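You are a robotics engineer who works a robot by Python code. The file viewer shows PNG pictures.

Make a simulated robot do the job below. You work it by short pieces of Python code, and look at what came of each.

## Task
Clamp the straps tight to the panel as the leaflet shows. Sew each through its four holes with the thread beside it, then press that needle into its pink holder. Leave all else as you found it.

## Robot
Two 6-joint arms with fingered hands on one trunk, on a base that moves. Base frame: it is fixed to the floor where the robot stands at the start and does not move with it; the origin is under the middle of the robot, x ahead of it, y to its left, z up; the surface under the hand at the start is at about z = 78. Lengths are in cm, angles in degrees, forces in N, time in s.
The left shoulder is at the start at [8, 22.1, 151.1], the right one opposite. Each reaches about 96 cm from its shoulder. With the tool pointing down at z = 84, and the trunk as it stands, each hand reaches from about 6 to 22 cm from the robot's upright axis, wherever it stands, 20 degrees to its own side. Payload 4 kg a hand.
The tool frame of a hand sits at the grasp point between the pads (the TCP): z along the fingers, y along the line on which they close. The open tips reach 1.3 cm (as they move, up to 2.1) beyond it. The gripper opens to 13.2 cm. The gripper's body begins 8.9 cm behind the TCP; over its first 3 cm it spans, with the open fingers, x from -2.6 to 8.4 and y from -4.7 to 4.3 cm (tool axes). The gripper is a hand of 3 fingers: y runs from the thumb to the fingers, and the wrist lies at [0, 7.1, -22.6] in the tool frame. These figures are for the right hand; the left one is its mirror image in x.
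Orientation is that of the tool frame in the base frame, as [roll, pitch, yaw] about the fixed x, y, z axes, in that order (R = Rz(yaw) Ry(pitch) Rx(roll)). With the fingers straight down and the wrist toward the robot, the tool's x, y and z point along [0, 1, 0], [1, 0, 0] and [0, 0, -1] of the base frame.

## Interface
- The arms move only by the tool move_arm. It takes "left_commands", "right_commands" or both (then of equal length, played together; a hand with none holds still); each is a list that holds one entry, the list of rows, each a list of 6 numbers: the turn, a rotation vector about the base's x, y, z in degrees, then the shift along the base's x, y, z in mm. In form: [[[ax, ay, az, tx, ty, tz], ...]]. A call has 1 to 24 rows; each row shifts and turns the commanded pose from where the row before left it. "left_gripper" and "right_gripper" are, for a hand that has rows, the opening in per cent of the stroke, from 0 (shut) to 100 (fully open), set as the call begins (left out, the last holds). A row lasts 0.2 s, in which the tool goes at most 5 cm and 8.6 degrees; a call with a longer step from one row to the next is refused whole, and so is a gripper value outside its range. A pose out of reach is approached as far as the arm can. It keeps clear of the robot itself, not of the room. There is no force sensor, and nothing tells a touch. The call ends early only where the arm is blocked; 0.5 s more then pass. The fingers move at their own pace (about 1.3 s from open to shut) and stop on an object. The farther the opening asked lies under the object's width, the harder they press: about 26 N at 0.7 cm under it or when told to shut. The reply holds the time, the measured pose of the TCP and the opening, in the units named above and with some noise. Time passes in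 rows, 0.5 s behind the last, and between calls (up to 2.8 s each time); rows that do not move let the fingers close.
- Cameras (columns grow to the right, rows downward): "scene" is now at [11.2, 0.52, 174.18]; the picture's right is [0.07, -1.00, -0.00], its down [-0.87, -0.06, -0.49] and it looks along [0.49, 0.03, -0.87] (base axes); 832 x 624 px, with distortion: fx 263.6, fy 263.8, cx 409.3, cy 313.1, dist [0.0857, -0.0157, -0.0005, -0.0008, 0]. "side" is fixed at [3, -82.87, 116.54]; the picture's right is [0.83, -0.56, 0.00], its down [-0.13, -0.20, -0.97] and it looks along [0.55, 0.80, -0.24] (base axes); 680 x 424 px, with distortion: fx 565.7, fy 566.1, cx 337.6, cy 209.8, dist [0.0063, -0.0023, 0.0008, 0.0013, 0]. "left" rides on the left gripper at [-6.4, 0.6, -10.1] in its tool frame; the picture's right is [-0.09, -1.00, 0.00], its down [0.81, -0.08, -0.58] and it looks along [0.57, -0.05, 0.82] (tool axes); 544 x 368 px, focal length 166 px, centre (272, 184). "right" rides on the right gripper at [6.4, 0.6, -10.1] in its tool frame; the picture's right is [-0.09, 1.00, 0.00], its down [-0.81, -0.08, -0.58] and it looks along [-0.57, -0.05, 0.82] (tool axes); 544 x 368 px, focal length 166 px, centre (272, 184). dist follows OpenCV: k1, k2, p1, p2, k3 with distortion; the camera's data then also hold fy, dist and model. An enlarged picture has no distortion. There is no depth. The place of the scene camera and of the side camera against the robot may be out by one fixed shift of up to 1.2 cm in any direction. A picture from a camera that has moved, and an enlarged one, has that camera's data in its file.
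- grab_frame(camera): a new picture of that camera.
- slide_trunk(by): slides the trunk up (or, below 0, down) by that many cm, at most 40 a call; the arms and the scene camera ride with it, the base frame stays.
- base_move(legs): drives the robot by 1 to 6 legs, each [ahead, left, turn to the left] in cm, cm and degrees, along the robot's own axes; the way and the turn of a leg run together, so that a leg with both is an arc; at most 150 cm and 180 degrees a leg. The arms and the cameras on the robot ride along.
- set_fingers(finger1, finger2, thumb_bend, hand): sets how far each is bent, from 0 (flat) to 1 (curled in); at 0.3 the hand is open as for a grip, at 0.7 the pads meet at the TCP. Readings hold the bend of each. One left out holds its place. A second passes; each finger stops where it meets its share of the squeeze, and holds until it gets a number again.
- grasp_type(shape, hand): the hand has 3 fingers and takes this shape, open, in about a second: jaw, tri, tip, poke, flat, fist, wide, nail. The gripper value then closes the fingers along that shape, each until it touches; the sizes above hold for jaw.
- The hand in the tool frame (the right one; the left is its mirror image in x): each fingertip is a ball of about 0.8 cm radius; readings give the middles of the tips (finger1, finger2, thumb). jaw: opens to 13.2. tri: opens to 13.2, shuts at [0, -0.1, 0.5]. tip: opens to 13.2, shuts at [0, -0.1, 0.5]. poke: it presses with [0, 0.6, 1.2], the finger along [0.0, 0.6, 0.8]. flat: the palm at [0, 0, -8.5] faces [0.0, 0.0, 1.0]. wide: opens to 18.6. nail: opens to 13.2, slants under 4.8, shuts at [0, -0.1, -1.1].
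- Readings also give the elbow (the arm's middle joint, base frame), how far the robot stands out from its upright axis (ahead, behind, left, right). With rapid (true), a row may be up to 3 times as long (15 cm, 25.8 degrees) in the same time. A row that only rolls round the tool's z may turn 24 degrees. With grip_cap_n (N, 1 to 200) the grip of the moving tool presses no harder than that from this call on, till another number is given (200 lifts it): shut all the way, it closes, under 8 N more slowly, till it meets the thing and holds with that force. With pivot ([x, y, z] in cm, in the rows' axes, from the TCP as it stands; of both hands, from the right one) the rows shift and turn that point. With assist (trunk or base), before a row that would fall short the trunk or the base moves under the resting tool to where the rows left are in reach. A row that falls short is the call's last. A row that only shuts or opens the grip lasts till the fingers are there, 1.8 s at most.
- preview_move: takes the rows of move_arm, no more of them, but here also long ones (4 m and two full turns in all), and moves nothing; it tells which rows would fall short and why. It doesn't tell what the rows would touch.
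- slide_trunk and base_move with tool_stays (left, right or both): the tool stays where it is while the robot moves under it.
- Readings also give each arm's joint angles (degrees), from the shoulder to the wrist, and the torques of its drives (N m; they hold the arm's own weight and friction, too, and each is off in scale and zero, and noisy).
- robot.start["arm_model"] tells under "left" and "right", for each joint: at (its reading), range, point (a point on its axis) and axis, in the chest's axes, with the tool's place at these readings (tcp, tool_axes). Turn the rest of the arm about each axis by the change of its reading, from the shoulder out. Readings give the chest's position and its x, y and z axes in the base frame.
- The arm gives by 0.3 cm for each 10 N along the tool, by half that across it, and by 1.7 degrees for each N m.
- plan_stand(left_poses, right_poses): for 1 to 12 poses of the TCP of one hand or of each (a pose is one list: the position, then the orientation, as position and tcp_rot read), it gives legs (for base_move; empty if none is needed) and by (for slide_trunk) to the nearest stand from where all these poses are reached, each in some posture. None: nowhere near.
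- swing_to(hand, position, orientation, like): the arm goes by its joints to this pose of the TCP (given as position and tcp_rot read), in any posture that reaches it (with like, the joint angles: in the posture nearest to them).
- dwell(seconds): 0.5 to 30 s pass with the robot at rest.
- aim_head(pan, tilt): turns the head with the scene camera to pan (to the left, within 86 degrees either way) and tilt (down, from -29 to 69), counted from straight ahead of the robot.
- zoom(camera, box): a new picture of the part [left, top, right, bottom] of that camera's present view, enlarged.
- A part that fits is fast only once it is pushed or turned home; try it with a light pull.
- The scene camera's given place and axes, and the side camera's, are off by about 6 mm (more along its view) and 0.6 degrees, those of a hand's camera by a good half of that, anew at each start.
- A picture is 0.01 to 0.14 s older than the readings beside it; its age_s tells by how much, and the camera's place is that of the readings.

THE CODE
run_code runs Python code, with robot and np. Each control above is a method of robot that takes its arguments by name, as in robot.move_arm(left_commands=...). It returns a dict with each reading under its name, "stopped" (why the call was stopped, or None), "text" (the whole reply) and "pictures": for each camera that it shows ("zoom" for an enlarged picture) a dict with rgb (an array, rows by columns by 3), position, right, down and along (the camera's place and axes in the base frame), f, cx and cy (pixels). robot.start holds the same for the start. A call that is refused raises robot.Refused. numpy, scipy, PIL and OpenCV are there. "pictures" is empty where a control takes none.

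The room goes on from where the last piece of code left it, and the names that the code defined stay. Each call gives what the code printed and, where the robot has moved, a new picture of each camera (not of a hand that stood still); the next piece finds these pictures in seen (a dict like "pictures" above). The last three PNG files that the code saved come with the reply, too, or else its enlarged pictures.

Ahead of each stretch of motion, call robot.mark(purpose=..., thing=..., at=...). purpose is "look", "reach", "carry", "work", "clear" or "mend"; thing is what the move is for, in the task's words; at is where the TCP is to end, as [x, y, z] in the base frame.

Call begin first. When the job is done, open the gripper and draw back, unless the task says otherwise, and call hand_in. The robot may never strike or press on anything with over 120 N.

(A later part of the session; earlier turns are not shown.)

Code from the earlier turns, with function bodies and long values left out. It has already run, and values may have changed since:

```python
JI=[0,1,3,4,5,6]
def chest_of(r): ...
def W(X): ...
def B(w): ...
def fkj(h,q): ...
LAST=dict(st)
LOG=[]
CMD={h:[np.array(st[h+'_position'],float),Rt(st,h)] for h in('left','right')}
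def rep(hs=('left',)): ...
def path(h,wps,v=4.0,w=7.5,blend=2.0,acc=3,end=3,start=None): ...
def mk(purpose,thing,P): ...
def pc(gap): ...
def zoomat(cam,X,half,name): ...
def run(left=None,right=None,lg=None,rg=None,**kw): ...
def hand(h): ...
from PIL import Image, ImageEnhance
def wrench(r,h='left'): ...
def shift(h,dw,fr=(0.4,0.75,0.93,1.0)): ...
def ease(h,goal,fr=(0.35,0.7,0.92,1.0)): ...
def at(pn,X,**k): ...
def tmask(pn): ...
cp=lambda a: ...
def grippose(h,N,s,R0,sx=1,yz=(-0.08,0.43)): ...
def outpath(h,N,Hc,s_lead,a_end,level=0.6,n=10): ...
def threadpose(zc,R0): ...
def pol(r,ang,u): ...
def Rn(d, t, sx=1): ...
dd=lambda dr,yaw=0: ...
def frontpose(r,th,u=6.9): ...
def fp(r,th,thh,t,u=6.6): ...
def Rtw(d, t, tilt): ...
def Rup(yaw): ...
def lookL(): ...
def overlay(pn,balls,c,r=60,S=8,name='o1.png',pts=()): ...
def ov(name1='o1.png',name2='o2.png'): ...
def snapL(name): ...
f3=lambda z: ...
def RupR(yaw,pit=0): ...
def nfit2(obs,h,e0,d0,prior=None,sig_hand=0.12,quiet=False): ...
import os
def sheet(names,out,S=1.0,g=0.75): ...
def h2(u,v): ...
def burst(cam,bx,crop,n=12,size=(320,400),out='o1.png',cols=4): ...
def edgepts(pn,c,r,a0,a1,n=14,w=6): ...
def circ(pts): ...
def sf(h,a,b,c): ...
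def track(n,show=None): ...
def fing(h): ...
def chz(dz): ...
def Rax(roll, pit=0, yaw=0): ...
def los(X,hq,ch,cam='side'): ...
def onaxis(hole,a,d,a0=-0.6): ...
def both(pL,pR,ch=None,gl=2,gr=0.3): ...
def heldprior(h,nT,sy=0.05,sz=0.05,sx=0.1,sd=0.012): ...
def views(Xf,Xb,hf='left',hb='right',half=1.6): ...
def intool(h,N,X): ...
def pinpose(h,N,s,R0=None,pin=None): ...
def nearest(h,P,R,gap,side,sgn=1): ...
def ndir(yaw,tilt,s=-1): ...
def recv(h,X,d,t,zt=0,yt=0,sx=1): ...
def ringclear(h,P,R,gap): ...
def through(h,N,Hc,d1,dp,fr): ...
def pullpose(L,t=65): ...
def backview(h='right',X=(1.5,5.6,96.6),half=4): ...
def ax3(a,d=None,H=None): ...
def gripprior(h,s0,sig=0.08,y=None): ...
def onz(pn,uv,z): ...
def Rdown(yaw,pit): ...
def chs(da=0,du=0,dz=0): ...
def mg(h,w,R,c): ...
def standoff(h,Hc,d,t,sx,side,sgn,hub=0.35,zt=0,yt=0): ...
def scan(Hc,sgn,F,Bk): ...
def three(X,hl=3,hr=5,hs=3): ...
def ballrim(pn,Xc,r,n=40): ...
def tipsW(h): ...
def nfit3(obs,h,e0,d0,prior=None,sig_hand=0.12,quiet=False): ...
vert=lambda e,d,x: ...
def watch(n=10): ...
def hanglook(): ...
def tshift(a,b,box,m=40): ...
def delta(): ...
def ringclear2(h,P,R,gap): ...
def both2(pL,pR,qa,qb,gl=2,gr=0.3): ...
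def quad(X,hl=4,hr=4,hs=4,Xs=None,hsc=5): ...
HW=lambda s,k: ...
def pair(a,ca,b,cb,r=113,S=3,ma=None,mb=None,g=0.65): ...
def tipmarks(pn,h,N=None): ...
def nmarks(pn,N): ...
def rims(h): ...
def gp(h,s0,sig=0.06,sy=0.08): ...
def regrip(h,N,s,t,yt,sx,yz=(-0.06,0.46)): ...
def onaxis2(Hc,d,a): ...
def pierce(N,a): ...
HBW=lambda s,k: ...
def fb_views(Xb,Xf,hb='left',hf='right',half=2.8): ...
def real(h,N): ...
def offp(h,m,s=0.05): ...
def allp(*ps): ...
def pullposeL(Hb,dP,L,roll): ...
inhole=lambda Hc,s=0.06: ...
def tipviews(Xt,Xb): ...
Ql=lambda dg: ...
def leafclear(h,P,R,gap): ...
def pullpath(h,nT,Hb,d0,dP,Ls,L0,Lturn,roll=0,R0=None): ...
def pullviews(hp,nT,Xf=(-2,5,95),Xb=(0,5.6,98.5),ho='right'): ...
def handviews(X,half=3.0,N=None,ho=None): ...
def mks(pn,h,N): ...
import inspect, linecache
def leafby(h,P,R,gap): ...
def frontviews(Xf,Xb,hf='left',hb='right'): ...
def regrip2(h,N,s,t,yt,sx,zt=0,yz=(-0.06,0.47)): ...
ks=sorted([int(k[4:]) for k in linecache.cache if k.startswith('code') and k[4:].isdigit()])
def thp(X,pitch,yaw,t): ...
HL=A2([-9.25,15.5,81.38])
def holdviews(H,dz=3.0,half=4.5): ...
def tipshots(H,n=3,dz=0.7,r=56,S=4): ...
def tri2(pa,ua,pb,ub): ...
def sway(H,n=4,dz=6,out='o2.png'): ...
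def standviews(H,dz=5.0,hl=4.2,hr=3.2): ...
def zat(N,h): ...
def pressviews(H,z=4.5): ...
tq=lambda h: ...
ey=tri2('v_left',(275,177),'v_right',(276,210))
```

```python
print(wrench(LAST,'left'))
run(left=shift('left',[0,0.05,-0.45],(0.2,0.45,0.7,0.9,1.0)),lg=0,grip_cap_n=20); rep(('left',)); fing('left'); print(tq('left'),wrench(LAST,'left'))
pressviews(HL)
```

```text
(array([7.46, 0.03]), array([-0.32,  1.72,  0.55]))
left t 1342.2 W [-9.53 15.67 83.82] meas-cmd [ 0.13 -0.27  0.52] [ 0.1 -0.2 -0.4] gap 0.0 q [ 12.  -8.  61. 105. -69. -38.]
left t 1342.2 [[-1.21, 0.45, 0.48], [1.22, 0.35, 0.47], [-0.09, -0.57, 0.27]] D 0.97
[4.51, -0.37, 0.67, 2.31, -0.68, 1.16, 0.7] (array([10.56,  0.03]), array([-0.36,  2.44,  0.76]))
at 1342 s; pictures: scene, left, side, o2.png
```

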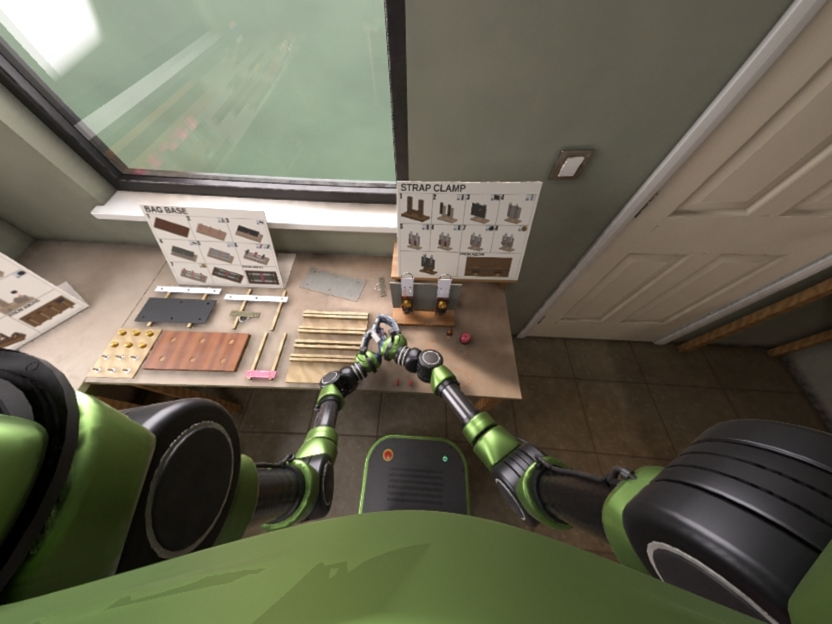

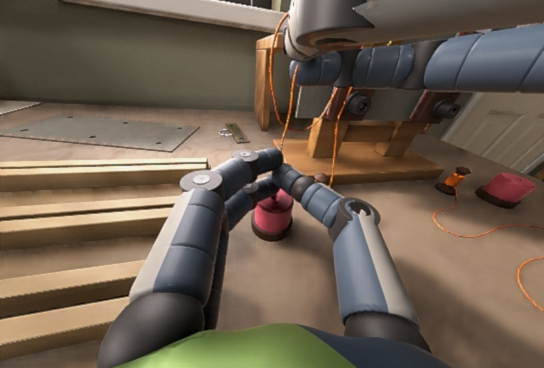

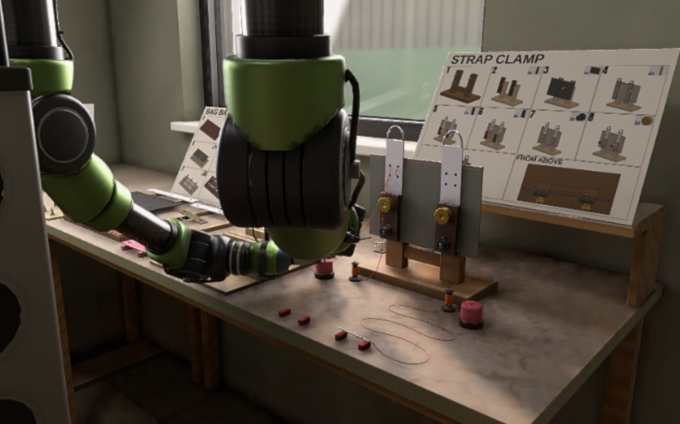

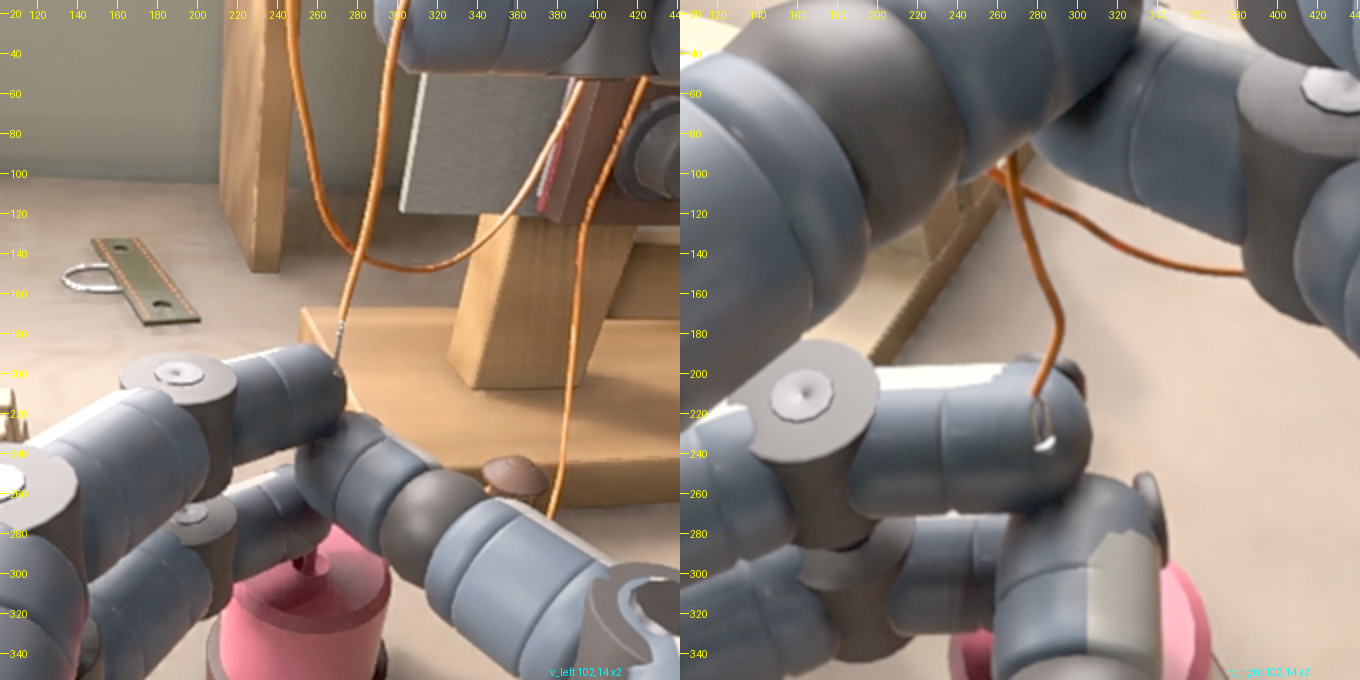

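```python
z0=W(hand('left')[0])[2]
for dz in(0.45,0.15,0.15,0.15):
    run(left=shift('left',[0,0,dz],(0.5,1.0))); f=wrench(LAST,'left')[0][0]; print(round(W(CMD['left'][0])[2],2),round(W(hand('left')[0])[2]-z0,2),f,tq('left'))
    if f<-1.8 or W(hand('left')[0])[2]-z0>0.45: break
pressviews(HL)
```

```text
83.75 0.08 4.41 [6.06, 1.35, 0.91, 5.41, 0.19, 0.42, 0.13]
83.9 0.13 1.07 [6.15, 2.85, 0.81, 6.97, 0.69, 0.08, -0.19]
84.05 0.22 -0.08 [5.42, 2.93, 0.66, 7.6, 0.61, -0.38, -0.31]
84.2 0.37 -0.23 [5.32, 3.01, 0.73, 7.45, 0.6, -0.41, -0.34]
at 1345 s; pictures: scene, left, side, o2.png
```

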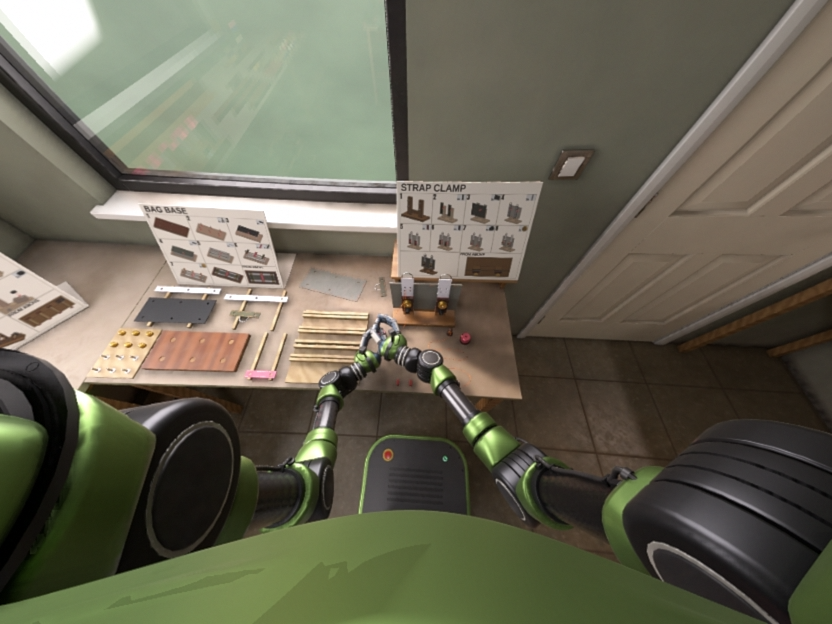

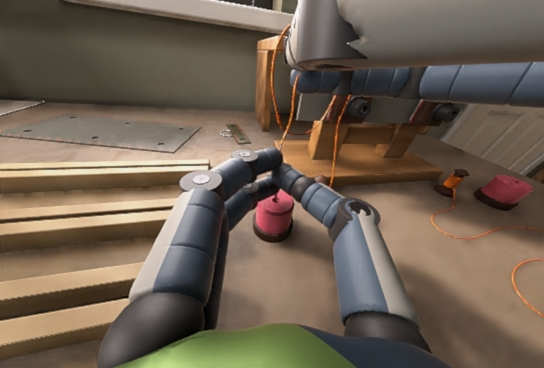

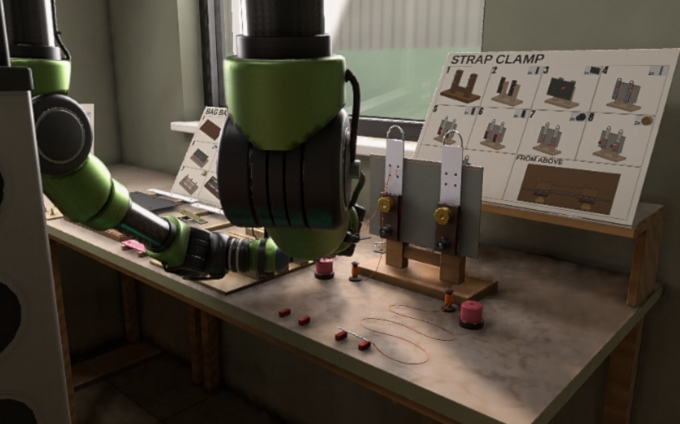

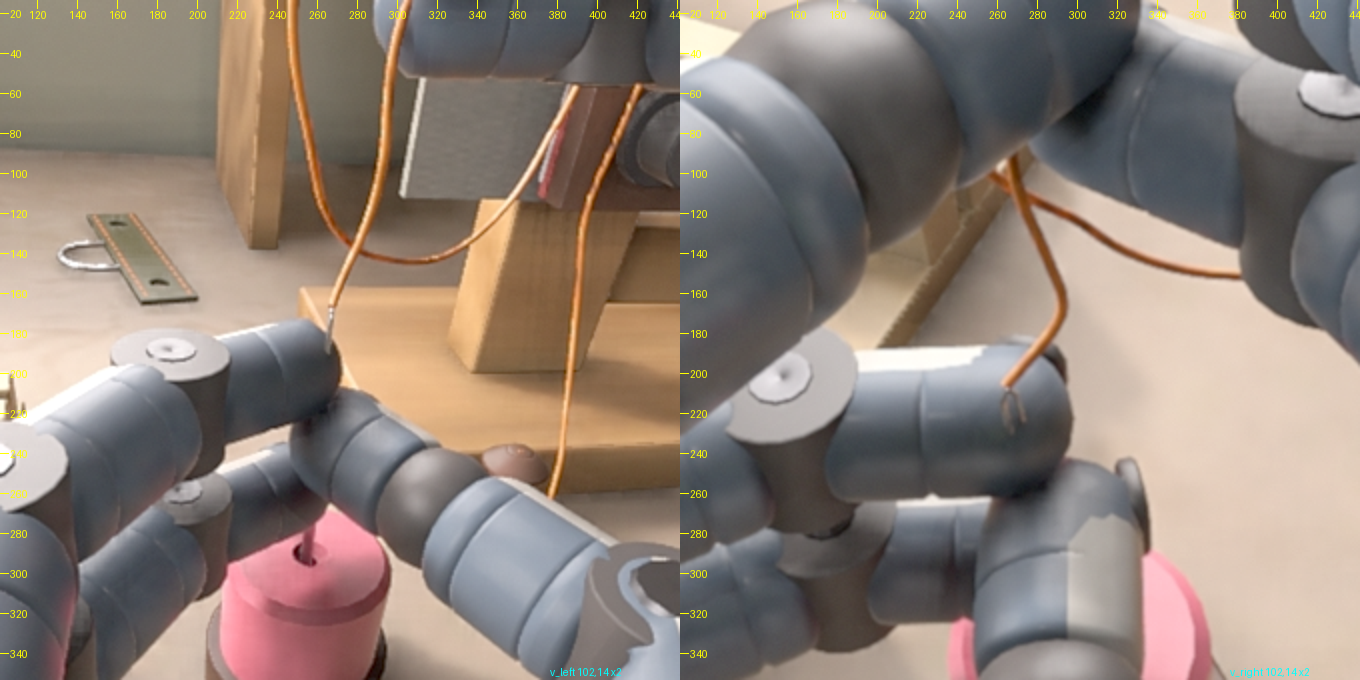

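```python
for L in LOG:
    if L['t']>1315: print(L['t'],W(L['left_position']).round(2),W(L['cmd']['left'][0]).round(2),wrench(L,'left'))
# how the caps behaved
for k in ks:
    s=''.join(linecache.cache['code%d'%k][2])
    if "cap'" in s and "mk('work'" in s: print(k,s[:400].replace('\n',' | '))
```

```text
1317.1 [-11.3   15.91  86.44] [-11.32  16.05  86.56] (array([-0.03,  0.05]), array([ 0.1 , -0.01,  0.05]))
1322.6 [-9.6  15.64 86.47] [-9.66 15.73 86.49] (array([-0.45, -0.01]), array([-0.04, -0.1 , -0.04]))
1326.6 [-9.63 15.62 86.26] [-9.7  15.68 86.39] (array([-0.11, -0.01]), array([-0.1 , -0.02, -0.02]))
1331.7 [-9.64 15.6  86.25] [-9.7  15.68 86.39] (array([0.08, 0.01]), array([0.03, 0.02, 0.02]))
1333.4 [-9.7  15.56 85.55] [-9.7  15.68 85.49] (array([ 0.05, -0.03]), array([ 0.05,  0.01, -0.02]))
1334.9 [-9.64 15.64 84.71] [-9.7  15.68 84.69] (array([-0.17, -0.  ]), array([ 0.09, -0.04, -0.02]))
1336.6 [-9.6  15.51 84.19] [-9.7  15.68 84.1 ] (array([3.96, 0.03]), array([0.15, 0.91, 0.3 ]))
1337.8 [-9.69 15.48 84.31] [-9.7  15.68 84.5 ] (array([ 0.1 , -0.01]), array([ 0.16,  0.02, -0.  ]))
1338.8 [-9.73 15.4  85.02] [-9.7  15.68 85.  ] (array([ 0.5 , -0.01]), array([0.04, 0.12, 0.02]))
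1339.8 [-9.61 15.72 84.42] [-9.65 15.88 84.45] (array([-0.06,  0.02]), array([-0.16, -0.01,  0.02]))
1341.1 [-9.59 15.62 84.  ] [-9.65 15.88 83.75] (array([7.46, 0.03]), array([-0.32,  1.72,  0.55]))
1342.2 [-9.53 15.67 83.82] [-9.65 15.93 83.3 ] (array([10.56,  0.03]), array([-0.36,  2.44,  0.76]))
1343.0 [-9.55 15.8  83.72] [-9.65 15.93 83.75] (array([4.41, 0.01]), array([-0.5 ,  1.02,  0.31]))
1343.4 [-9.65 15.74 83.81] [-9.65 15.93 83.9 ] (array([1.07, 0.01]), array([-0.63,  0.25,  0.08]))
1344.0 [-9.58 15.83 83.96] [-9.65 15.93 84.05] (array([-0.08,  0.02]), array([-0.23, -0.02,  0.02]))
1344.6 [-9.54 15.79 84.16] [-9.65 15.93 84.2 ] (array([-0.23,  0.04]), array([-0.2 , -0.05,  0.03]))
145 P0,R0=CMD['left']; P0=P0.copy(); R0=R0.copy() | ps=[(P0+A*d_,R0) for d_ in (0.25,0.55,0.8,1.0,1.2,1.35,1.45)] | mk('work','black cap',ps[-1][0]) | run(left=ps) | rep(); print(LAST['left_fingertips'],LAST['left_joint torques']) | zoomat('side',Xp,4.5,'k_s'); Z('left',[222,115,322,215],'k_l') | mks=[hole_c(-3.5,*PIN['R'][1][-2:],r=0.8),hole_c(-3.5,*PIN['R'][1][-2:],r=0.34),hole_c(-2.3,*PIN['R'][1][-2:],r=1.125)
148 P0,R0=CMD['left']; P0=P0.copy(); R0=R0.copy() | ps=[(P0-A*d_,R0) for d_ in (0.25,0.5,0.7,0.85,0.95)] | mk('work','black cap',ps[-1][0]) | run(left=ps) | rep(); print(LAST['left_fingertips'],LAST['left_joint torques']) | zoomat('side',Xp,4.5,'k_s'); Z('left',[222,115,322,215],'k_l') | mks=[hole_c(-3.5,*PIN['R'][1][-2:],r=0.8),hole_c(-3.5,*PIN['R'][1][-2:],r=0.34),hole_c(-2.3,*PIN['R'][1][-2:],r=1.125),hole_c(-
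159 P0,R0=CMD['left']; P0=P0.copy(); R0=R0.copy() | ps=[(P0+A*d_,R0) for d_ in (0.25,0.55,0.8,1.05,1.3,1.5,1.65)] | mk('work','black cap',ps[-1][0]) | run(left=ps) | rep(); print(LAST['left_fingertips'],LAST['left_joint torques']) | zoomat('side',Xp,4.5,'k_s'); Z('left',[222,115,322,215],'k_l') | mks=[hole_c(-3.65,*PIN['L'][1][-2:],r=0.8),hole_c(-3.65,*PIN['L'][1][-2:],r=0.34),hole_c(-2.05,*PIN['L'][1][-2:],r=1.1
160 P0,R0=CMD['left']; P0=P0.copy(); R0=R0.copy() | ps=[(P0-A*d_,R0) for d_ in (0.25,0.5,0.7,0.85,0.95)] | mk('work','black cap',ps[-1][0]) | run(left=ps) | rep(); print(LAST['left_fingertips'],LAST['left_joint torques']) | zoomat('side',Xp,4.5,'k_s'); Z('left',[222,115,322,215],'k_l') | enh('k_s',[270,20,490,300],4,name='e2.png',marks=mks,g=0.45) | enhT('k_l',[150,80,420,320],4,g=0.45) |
at 1345 s; pictures: none, as the robot has not moved
```

```python
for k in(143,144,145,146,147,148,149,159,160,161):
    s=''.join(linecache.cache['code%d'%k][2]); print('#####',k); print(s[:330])
def jac_force(L,h,L0):
    ch_=chest_of(L); q=np.array(L[h+'_joint angles'])[JI]; P0_=fkj(h,q,ch_)[0] if False else None
    return None
for i,L in enumerate(LOG):
    w=W(L['left_position'])
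    if -6.5<w[0]<-2 and abs(abs(w[1])-5.85)<0.6 and abs(w[2]-87.45)<1 and L['t']<700: print(L['t'],w.round(2),W(L['cmd']['left'][0]).round(2) if 'cmd' in L else None,L['left_finger_gap'],L['left_joint torques'])
```

```text
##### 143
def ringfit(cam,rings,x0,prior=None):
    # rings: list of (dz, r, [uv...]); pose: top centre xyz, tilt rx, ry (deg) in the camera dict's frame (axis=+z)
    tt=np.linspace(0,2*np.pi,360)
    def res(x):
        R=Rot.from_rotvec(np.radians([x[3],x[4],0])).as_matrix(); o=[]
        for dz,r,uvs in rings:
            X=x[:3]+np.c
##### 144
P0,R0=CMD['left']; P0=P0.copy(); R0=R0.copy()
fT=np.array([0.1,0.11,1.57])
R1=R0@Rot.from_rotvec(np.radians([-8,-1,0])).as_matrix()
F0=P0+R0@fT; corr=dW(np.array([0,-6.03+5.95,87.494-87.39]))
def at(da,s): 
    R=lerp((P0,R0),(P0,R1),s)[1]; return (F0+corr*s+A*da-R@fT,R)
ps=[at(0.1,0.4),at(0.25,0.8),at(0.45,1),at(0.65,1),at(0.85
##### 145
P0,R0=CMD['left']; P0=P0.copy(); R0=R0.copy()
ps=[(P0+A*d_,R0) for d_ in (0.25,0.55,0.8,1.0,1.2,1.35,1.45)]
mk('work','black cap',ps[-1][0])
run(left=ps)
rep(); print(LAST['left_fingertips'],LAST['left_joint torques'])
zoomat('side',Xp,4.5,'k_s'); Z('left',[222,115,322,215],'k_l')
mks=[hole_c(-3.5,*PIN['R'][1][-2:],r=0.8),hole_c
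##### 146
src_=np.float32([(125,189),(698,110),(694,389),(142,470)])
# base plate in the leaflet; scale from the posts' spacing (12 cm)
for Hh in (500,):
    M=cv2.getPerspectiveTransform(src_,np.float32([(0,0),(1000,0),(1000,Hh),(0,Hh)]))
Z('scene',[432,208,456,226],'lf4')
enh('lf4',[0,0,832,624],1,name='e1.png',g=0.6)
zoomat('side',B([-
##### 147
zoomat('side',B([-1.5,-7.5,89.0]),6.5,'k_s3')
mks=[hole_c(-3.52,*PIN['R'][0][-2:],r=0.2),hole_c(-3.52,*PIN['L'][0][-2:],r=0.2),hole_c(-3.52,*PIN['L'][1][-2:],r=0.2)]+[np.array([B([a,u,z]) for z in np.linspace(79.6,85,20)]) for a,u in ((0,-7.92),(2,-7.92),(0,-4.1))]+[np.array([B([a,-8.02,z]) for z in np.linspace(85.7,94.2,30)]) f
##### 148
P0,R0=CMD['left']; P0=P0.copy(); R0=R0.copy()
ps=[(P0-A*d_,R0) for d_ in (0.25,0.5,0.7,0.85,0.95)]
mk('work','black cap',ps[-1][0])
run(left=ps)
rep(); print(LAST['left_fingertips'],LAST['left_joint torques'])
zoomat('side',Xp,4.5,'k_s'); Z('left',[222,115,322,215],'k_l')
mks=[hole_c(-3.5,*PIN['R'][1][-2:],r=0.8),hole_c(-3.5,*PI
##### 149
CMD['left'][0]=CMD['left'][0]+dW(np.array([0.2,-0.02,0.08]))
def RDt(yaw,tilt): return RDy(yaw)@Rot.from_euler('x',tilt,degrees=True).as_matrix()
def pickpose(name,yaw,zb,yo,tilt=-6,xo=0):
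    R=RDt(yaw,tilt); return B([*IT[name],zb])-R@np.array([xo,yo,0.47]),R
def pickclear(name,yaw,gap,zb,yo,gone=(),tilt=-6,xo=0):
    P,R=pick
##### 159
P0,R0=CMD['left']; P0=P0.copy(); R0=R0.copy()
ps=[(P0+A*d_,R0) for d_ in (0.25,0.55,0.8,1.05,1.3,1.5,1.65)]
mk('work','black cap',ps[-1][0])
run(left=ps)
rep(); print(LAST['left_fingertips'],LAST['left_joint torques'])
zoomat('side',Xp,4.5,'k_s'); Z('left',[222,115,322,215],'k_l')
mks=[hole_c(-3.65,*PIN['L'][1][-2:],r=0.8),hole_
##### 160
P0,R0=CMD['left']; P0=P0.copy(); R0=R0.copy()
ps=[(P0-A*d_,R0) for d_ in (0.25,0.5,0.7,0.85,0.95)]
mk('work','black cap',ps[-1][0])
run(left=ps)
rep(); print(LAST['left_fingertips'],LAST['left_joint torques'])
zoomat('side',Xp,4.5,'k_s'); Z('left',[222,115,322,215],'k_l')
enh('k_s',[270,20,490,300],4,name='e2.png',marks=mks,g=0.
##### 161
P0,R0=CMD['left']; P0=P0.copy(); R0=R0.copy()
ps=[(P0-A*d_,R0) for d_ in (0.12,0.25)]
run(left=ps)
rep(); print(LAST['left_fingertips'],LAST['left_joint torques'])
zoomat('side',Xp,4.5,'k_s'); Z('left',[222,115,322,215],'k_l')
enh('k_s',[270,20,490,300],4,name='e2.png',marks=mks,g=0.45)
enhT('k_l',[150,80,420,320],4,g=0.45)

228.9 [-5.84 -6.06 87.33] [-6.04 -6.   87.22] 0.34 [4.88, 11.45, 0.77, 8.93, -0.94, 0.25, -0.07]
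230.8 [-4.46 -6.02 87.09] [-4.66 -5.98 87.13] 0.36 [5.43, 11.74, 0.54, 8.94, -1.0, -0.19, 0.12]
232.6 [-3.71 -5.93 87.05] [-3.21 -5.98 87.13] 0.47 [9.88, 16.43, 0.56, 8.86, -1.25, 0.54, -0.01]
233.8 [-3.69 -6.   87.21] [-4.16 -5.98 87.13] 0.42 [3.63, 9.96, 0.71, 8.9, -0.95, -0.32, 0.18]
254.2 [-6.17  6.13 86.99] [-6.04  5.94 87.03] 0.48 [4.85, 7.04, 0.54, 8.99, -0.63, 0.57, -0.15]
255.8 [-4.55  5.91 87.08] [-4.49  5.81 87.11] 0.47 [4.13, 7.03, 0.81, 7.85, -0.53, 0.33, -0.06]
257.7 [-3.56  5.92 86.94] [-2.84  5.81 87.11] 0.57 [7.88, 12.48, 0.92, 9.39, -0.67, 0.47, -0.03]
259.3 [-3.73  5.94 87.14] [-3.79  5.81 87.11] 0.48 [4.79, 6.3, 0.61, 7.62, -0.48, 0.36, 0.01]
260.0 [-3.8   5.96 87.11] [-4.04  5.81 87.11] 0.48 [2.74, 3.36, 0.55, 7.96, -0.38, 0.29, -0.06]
at 1345 s; pictures: none, as the robot has not moved
```

```python
L0=[L for L in LOG if abs(L['t']-1331.7)<0.05][0]; Pc,Rc0=L0['cmd']['left']; z_now=W(CMD['left'][0])[2]
# depth now about 2.2; go to depth 0.5
for dz in(0.45,0.9,1.3,1.7):
    g=(B([*W(Pc)[:2],z_now+dz]),Rc0)
    run(left=ease('left',g,(0.5,1.0)),right=shift('right',[0,0,0.42 if dz>0.5 else 0.8],(0.5,1.0))); print(dz,W(hand('left')[0]).round(2),wrench(LAST,'left'))
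pressviews(HL)
```

```text
0.45 [-9.65 15.57 84.61] (array([-0.44, -0.09]), array([ 0.2 , -0.1 , -0.12]))
0.9 [-9.81 15.51 84.91] (array([-0.38, -0.06]), array([ 0.19, -0.09, -0.08]))
1.3 [-9.73 15.53 85.42] (array([-0.22, -0.06]), array([ 0.08, -0.05, -0.08]))
1.7 [-9.65 15.57 85.87] (array([-0.24, -0.05]), array([ 0.05, -0.06, -0.07]))
at 1348 s; pictures: scene, right, left, side, o2.png
```

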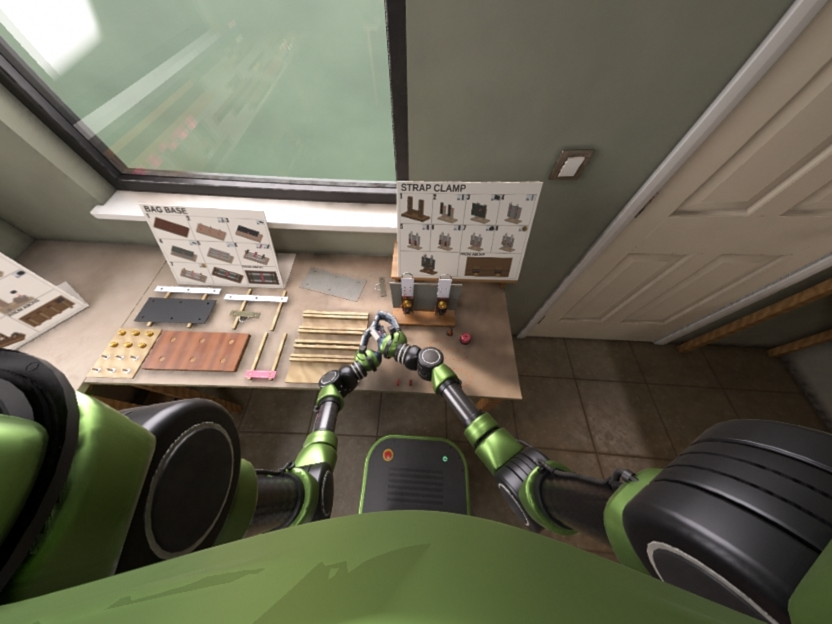

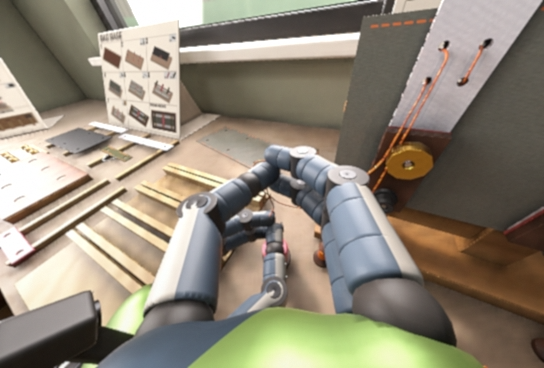

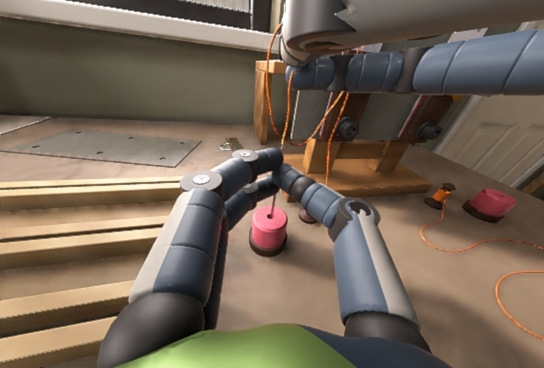

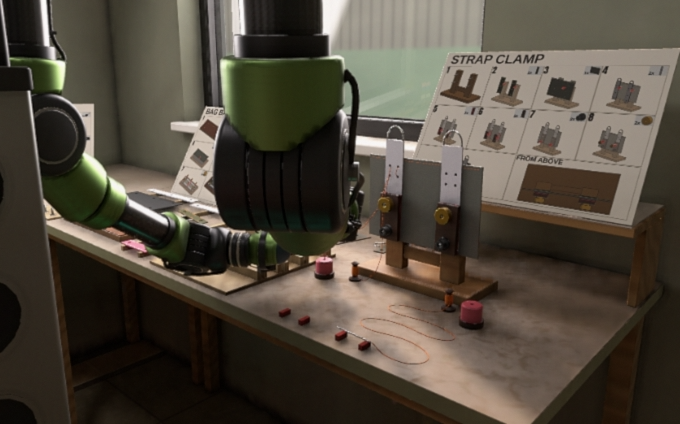

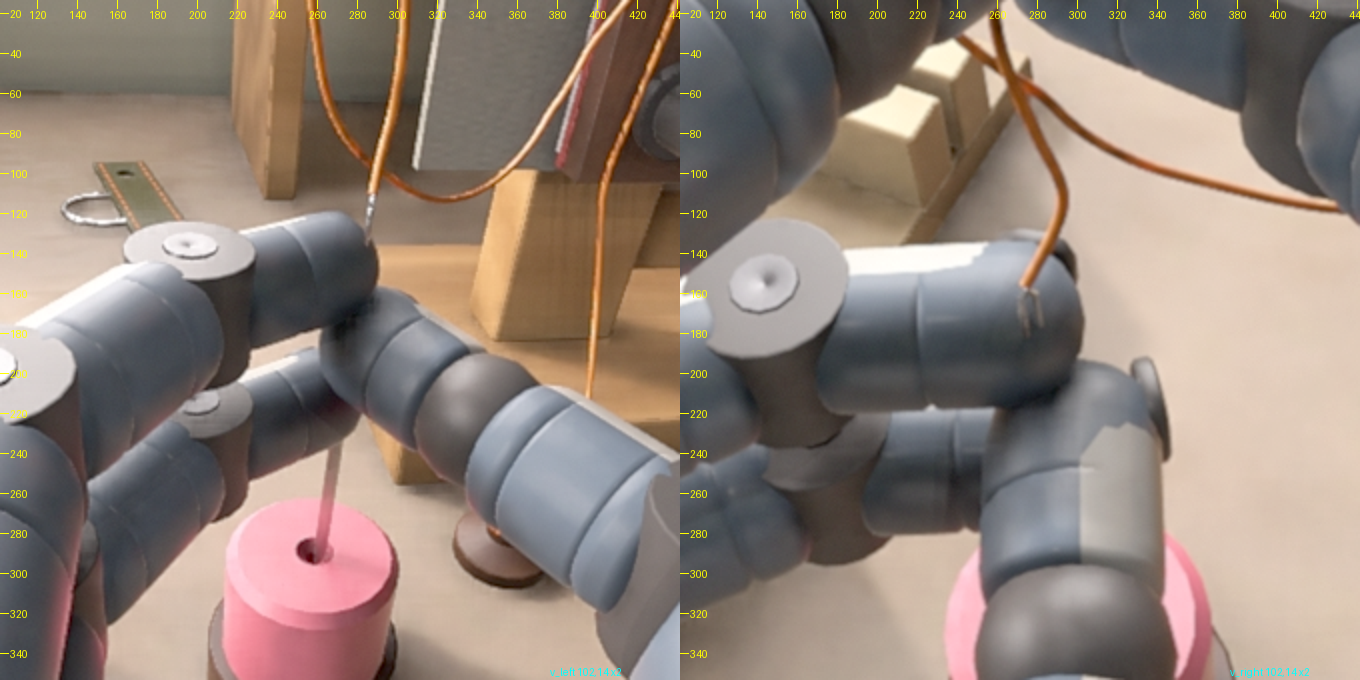

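```python
zoomat('left',B(HL+[0,0,0.6]),1,'t_l'); zoomat('side',B(HL+[0,0,0.6]),1,'t_s'); zoomat('scene',B(HL+[0,0,0.6]),1,'t_h'); [os.remove(n+'.png') for n in('t_l','t_s','t_h')]
im=Image.new('RGB',(1360,680)); im.paste(at('t_l',B(HL+[0,0,0.6]),r=56,S=6),(0,0)); im.paste(at('t_s',B(HL+[0,0,0.6]),r=56,S=6),(680,0)); im.save('o2.png')
```

```text
at 1348 s; pictures: o2.png
```

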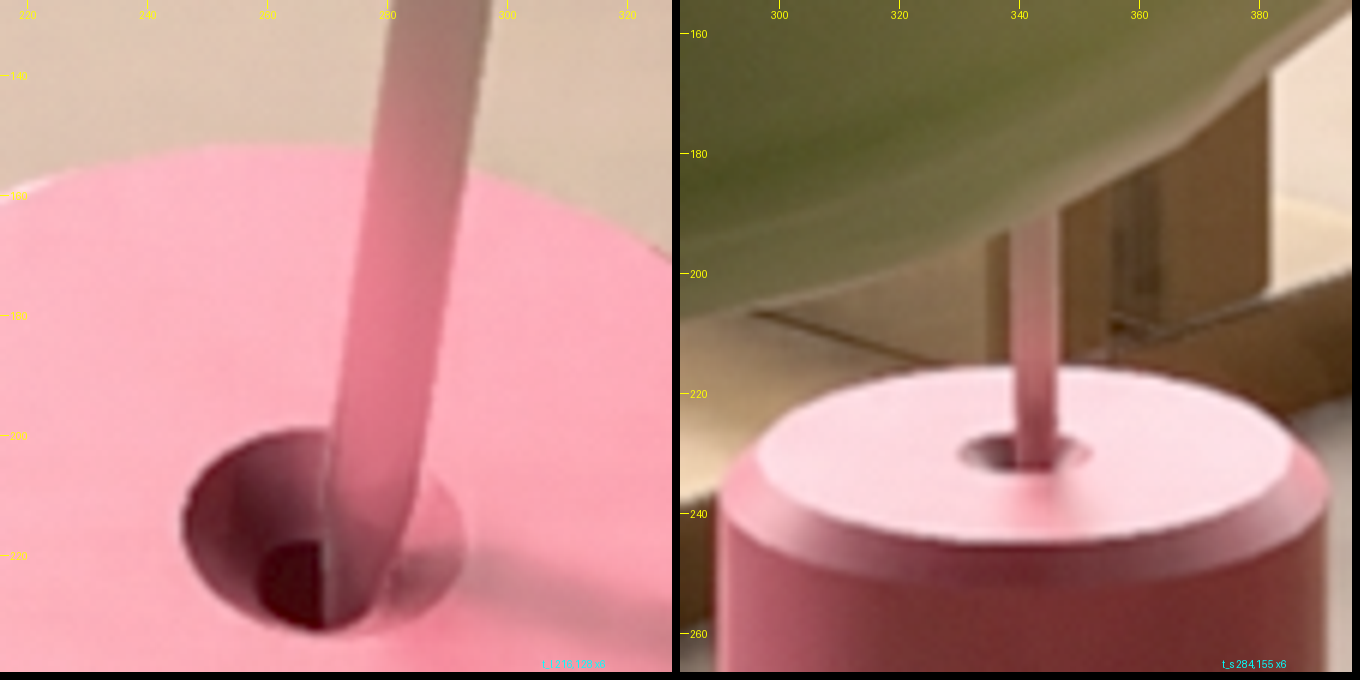

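```python
mk('work','left needle',CMD['left'][0]-[0,0,2.0])
for dv in([0,0.11,-0.45],[0,0,-0.5],[0,0,-0.5],[0,0,-0.4],[0,0,-0.45]):
    run(left=shift('left',dv,(0.5,1.0)),right=shift('right',[0,0,max(dv[2],-0.4)],(0.5,1.0))); w_=wrench(LAST,'left'); print(W(hand('left')[0]).round(2),w_)
    if w_[0][0]>3: break
pressviews(HL)
```

```text
[-9.68 15.62 85.35] (array([-0.03, -0.03]), array([-0.01, -0.01, -0.03]))
[-9.67 15.69 84.86] (array([-0.25,  0.03]), array([ 0.06, -0.06,  0.01]))
[-9.68 15.66 84.33] (array([ 1.09, -0.06]), array([0.08, 0.25, 0.02]))
[-9.64 15.63 84.02] (array([ 0.42, -0.01]), array([0.1 , 0.1 , 0.02]))
[-9.66 15.72 83.69] (array([ 4.66, -0.03]), array([0.09, 1.08, 0.29]))
at 1352 s; pictures: scene, right, left, side, o2.png
```

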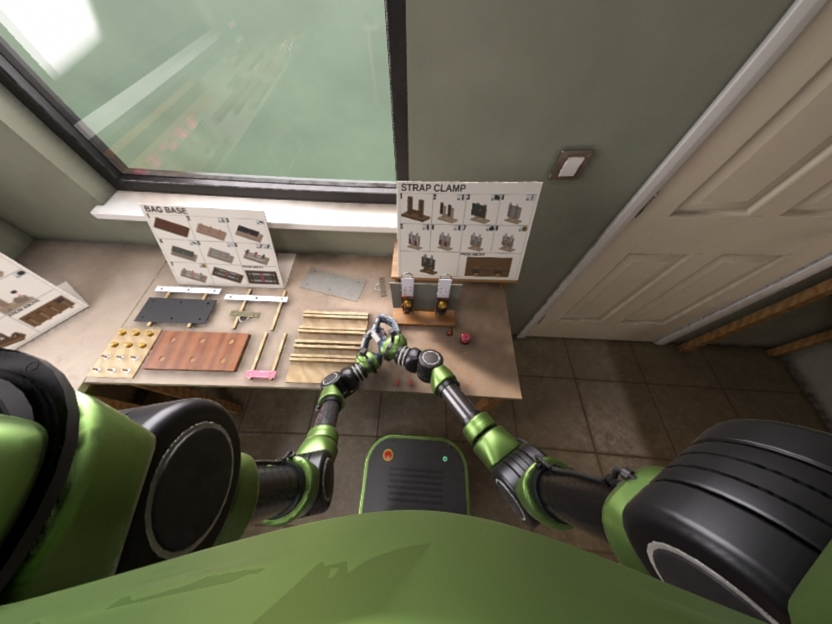

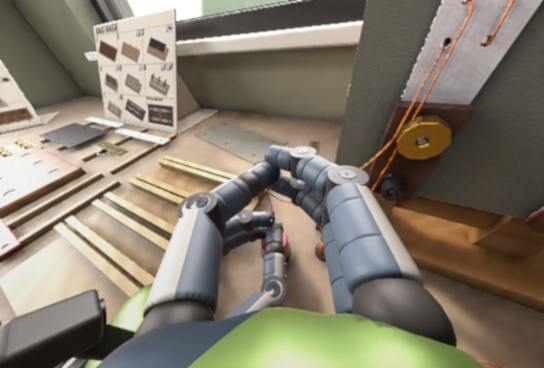

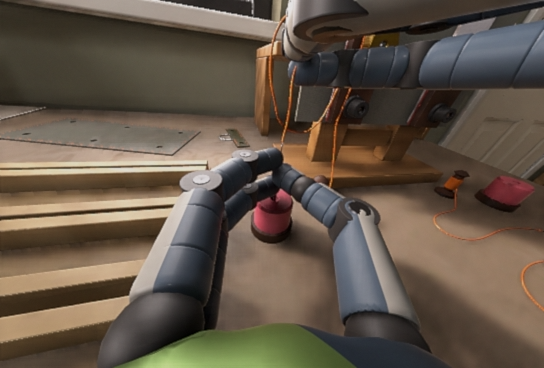

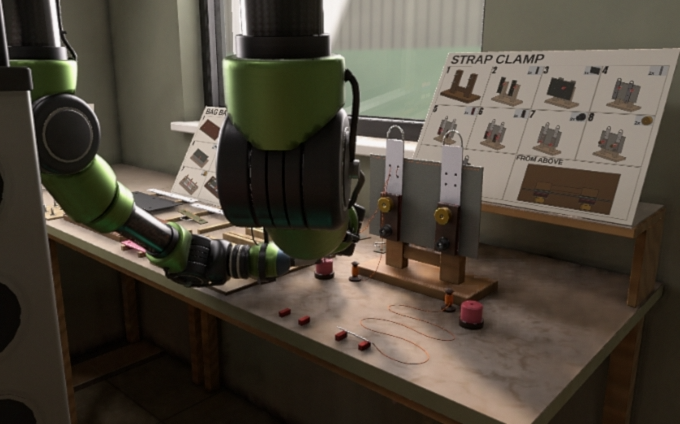

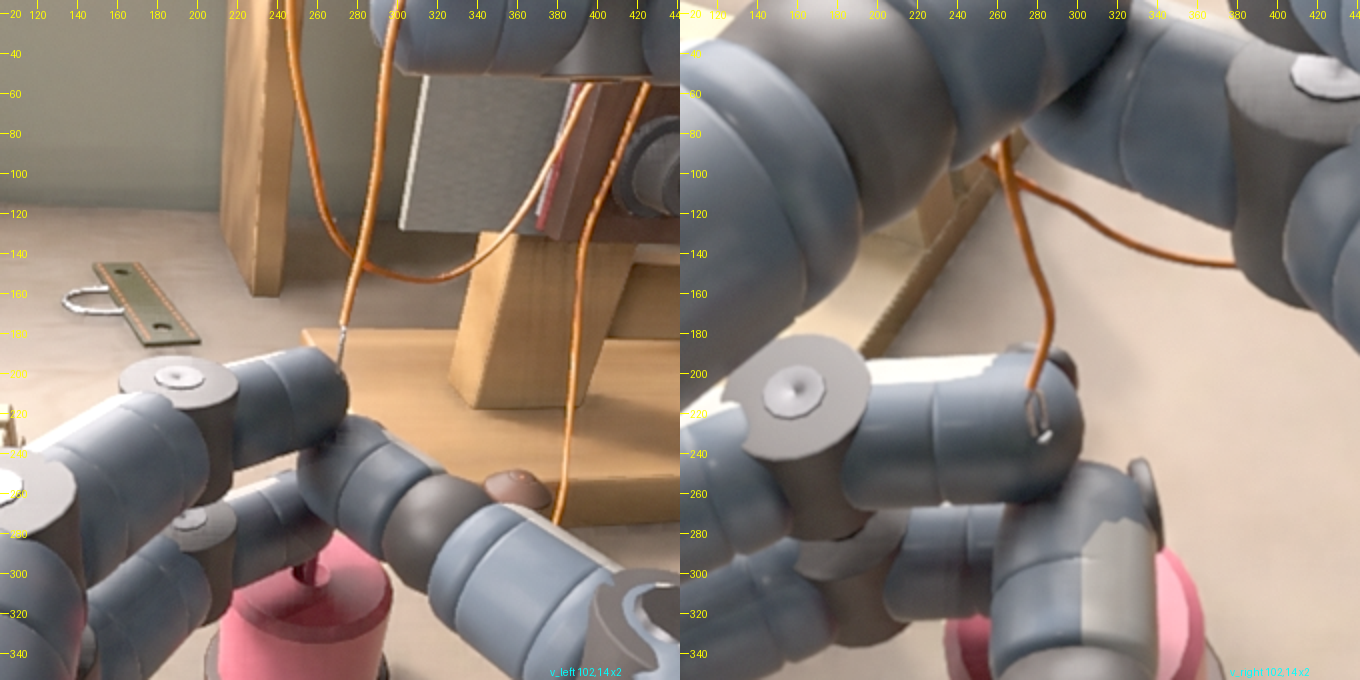

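```python
run(left=shift('left',[0,0,-0.3],(0.5,1.0))); print(wrench(LAST,'left'))
P,R=CMD['left']; P1=P+[0,0,0.5]
mk('clear','left needle',P1-R[:,2]*3.5+[0,0,1.2])
run(left=[(P+[0,0,0.3],R),(P1,R)]); print(wrench(LAST,'left'))
run(left=[(P1,R)]*2+path('left',[(P1-R[:,2]*3.5+[0,0,1.2],R)],v=1.3,acc=2,end=2),lg=pc(1.6),grip_cap_n=5); fing('right')
zoomat('right',B(HL+[0,0,3]),3.5,'v_right'); zoomat('left',B(HL+[0,0,3]),3.5,'v_left'); os.remove('v_left.png'); os.remove('v_right.png'); pair('v_left',(272,184),'v_right',(272,184),r=170,S=2)
```

```text
(array([ 7.16, -0.04]), array([-0.04,  1.65,  0.45]))
(array([ 1.98, -0.01]), array([0.41, 0.46, 0.13]))
right t 1356.2 [[1.19, 0.22, 0.43], [-1.2, 0.21, 0.49], [-0.03, -0.35, 0.26]] D 0.56
at 1357 s; pictures: scene, left, side, o2.png
```

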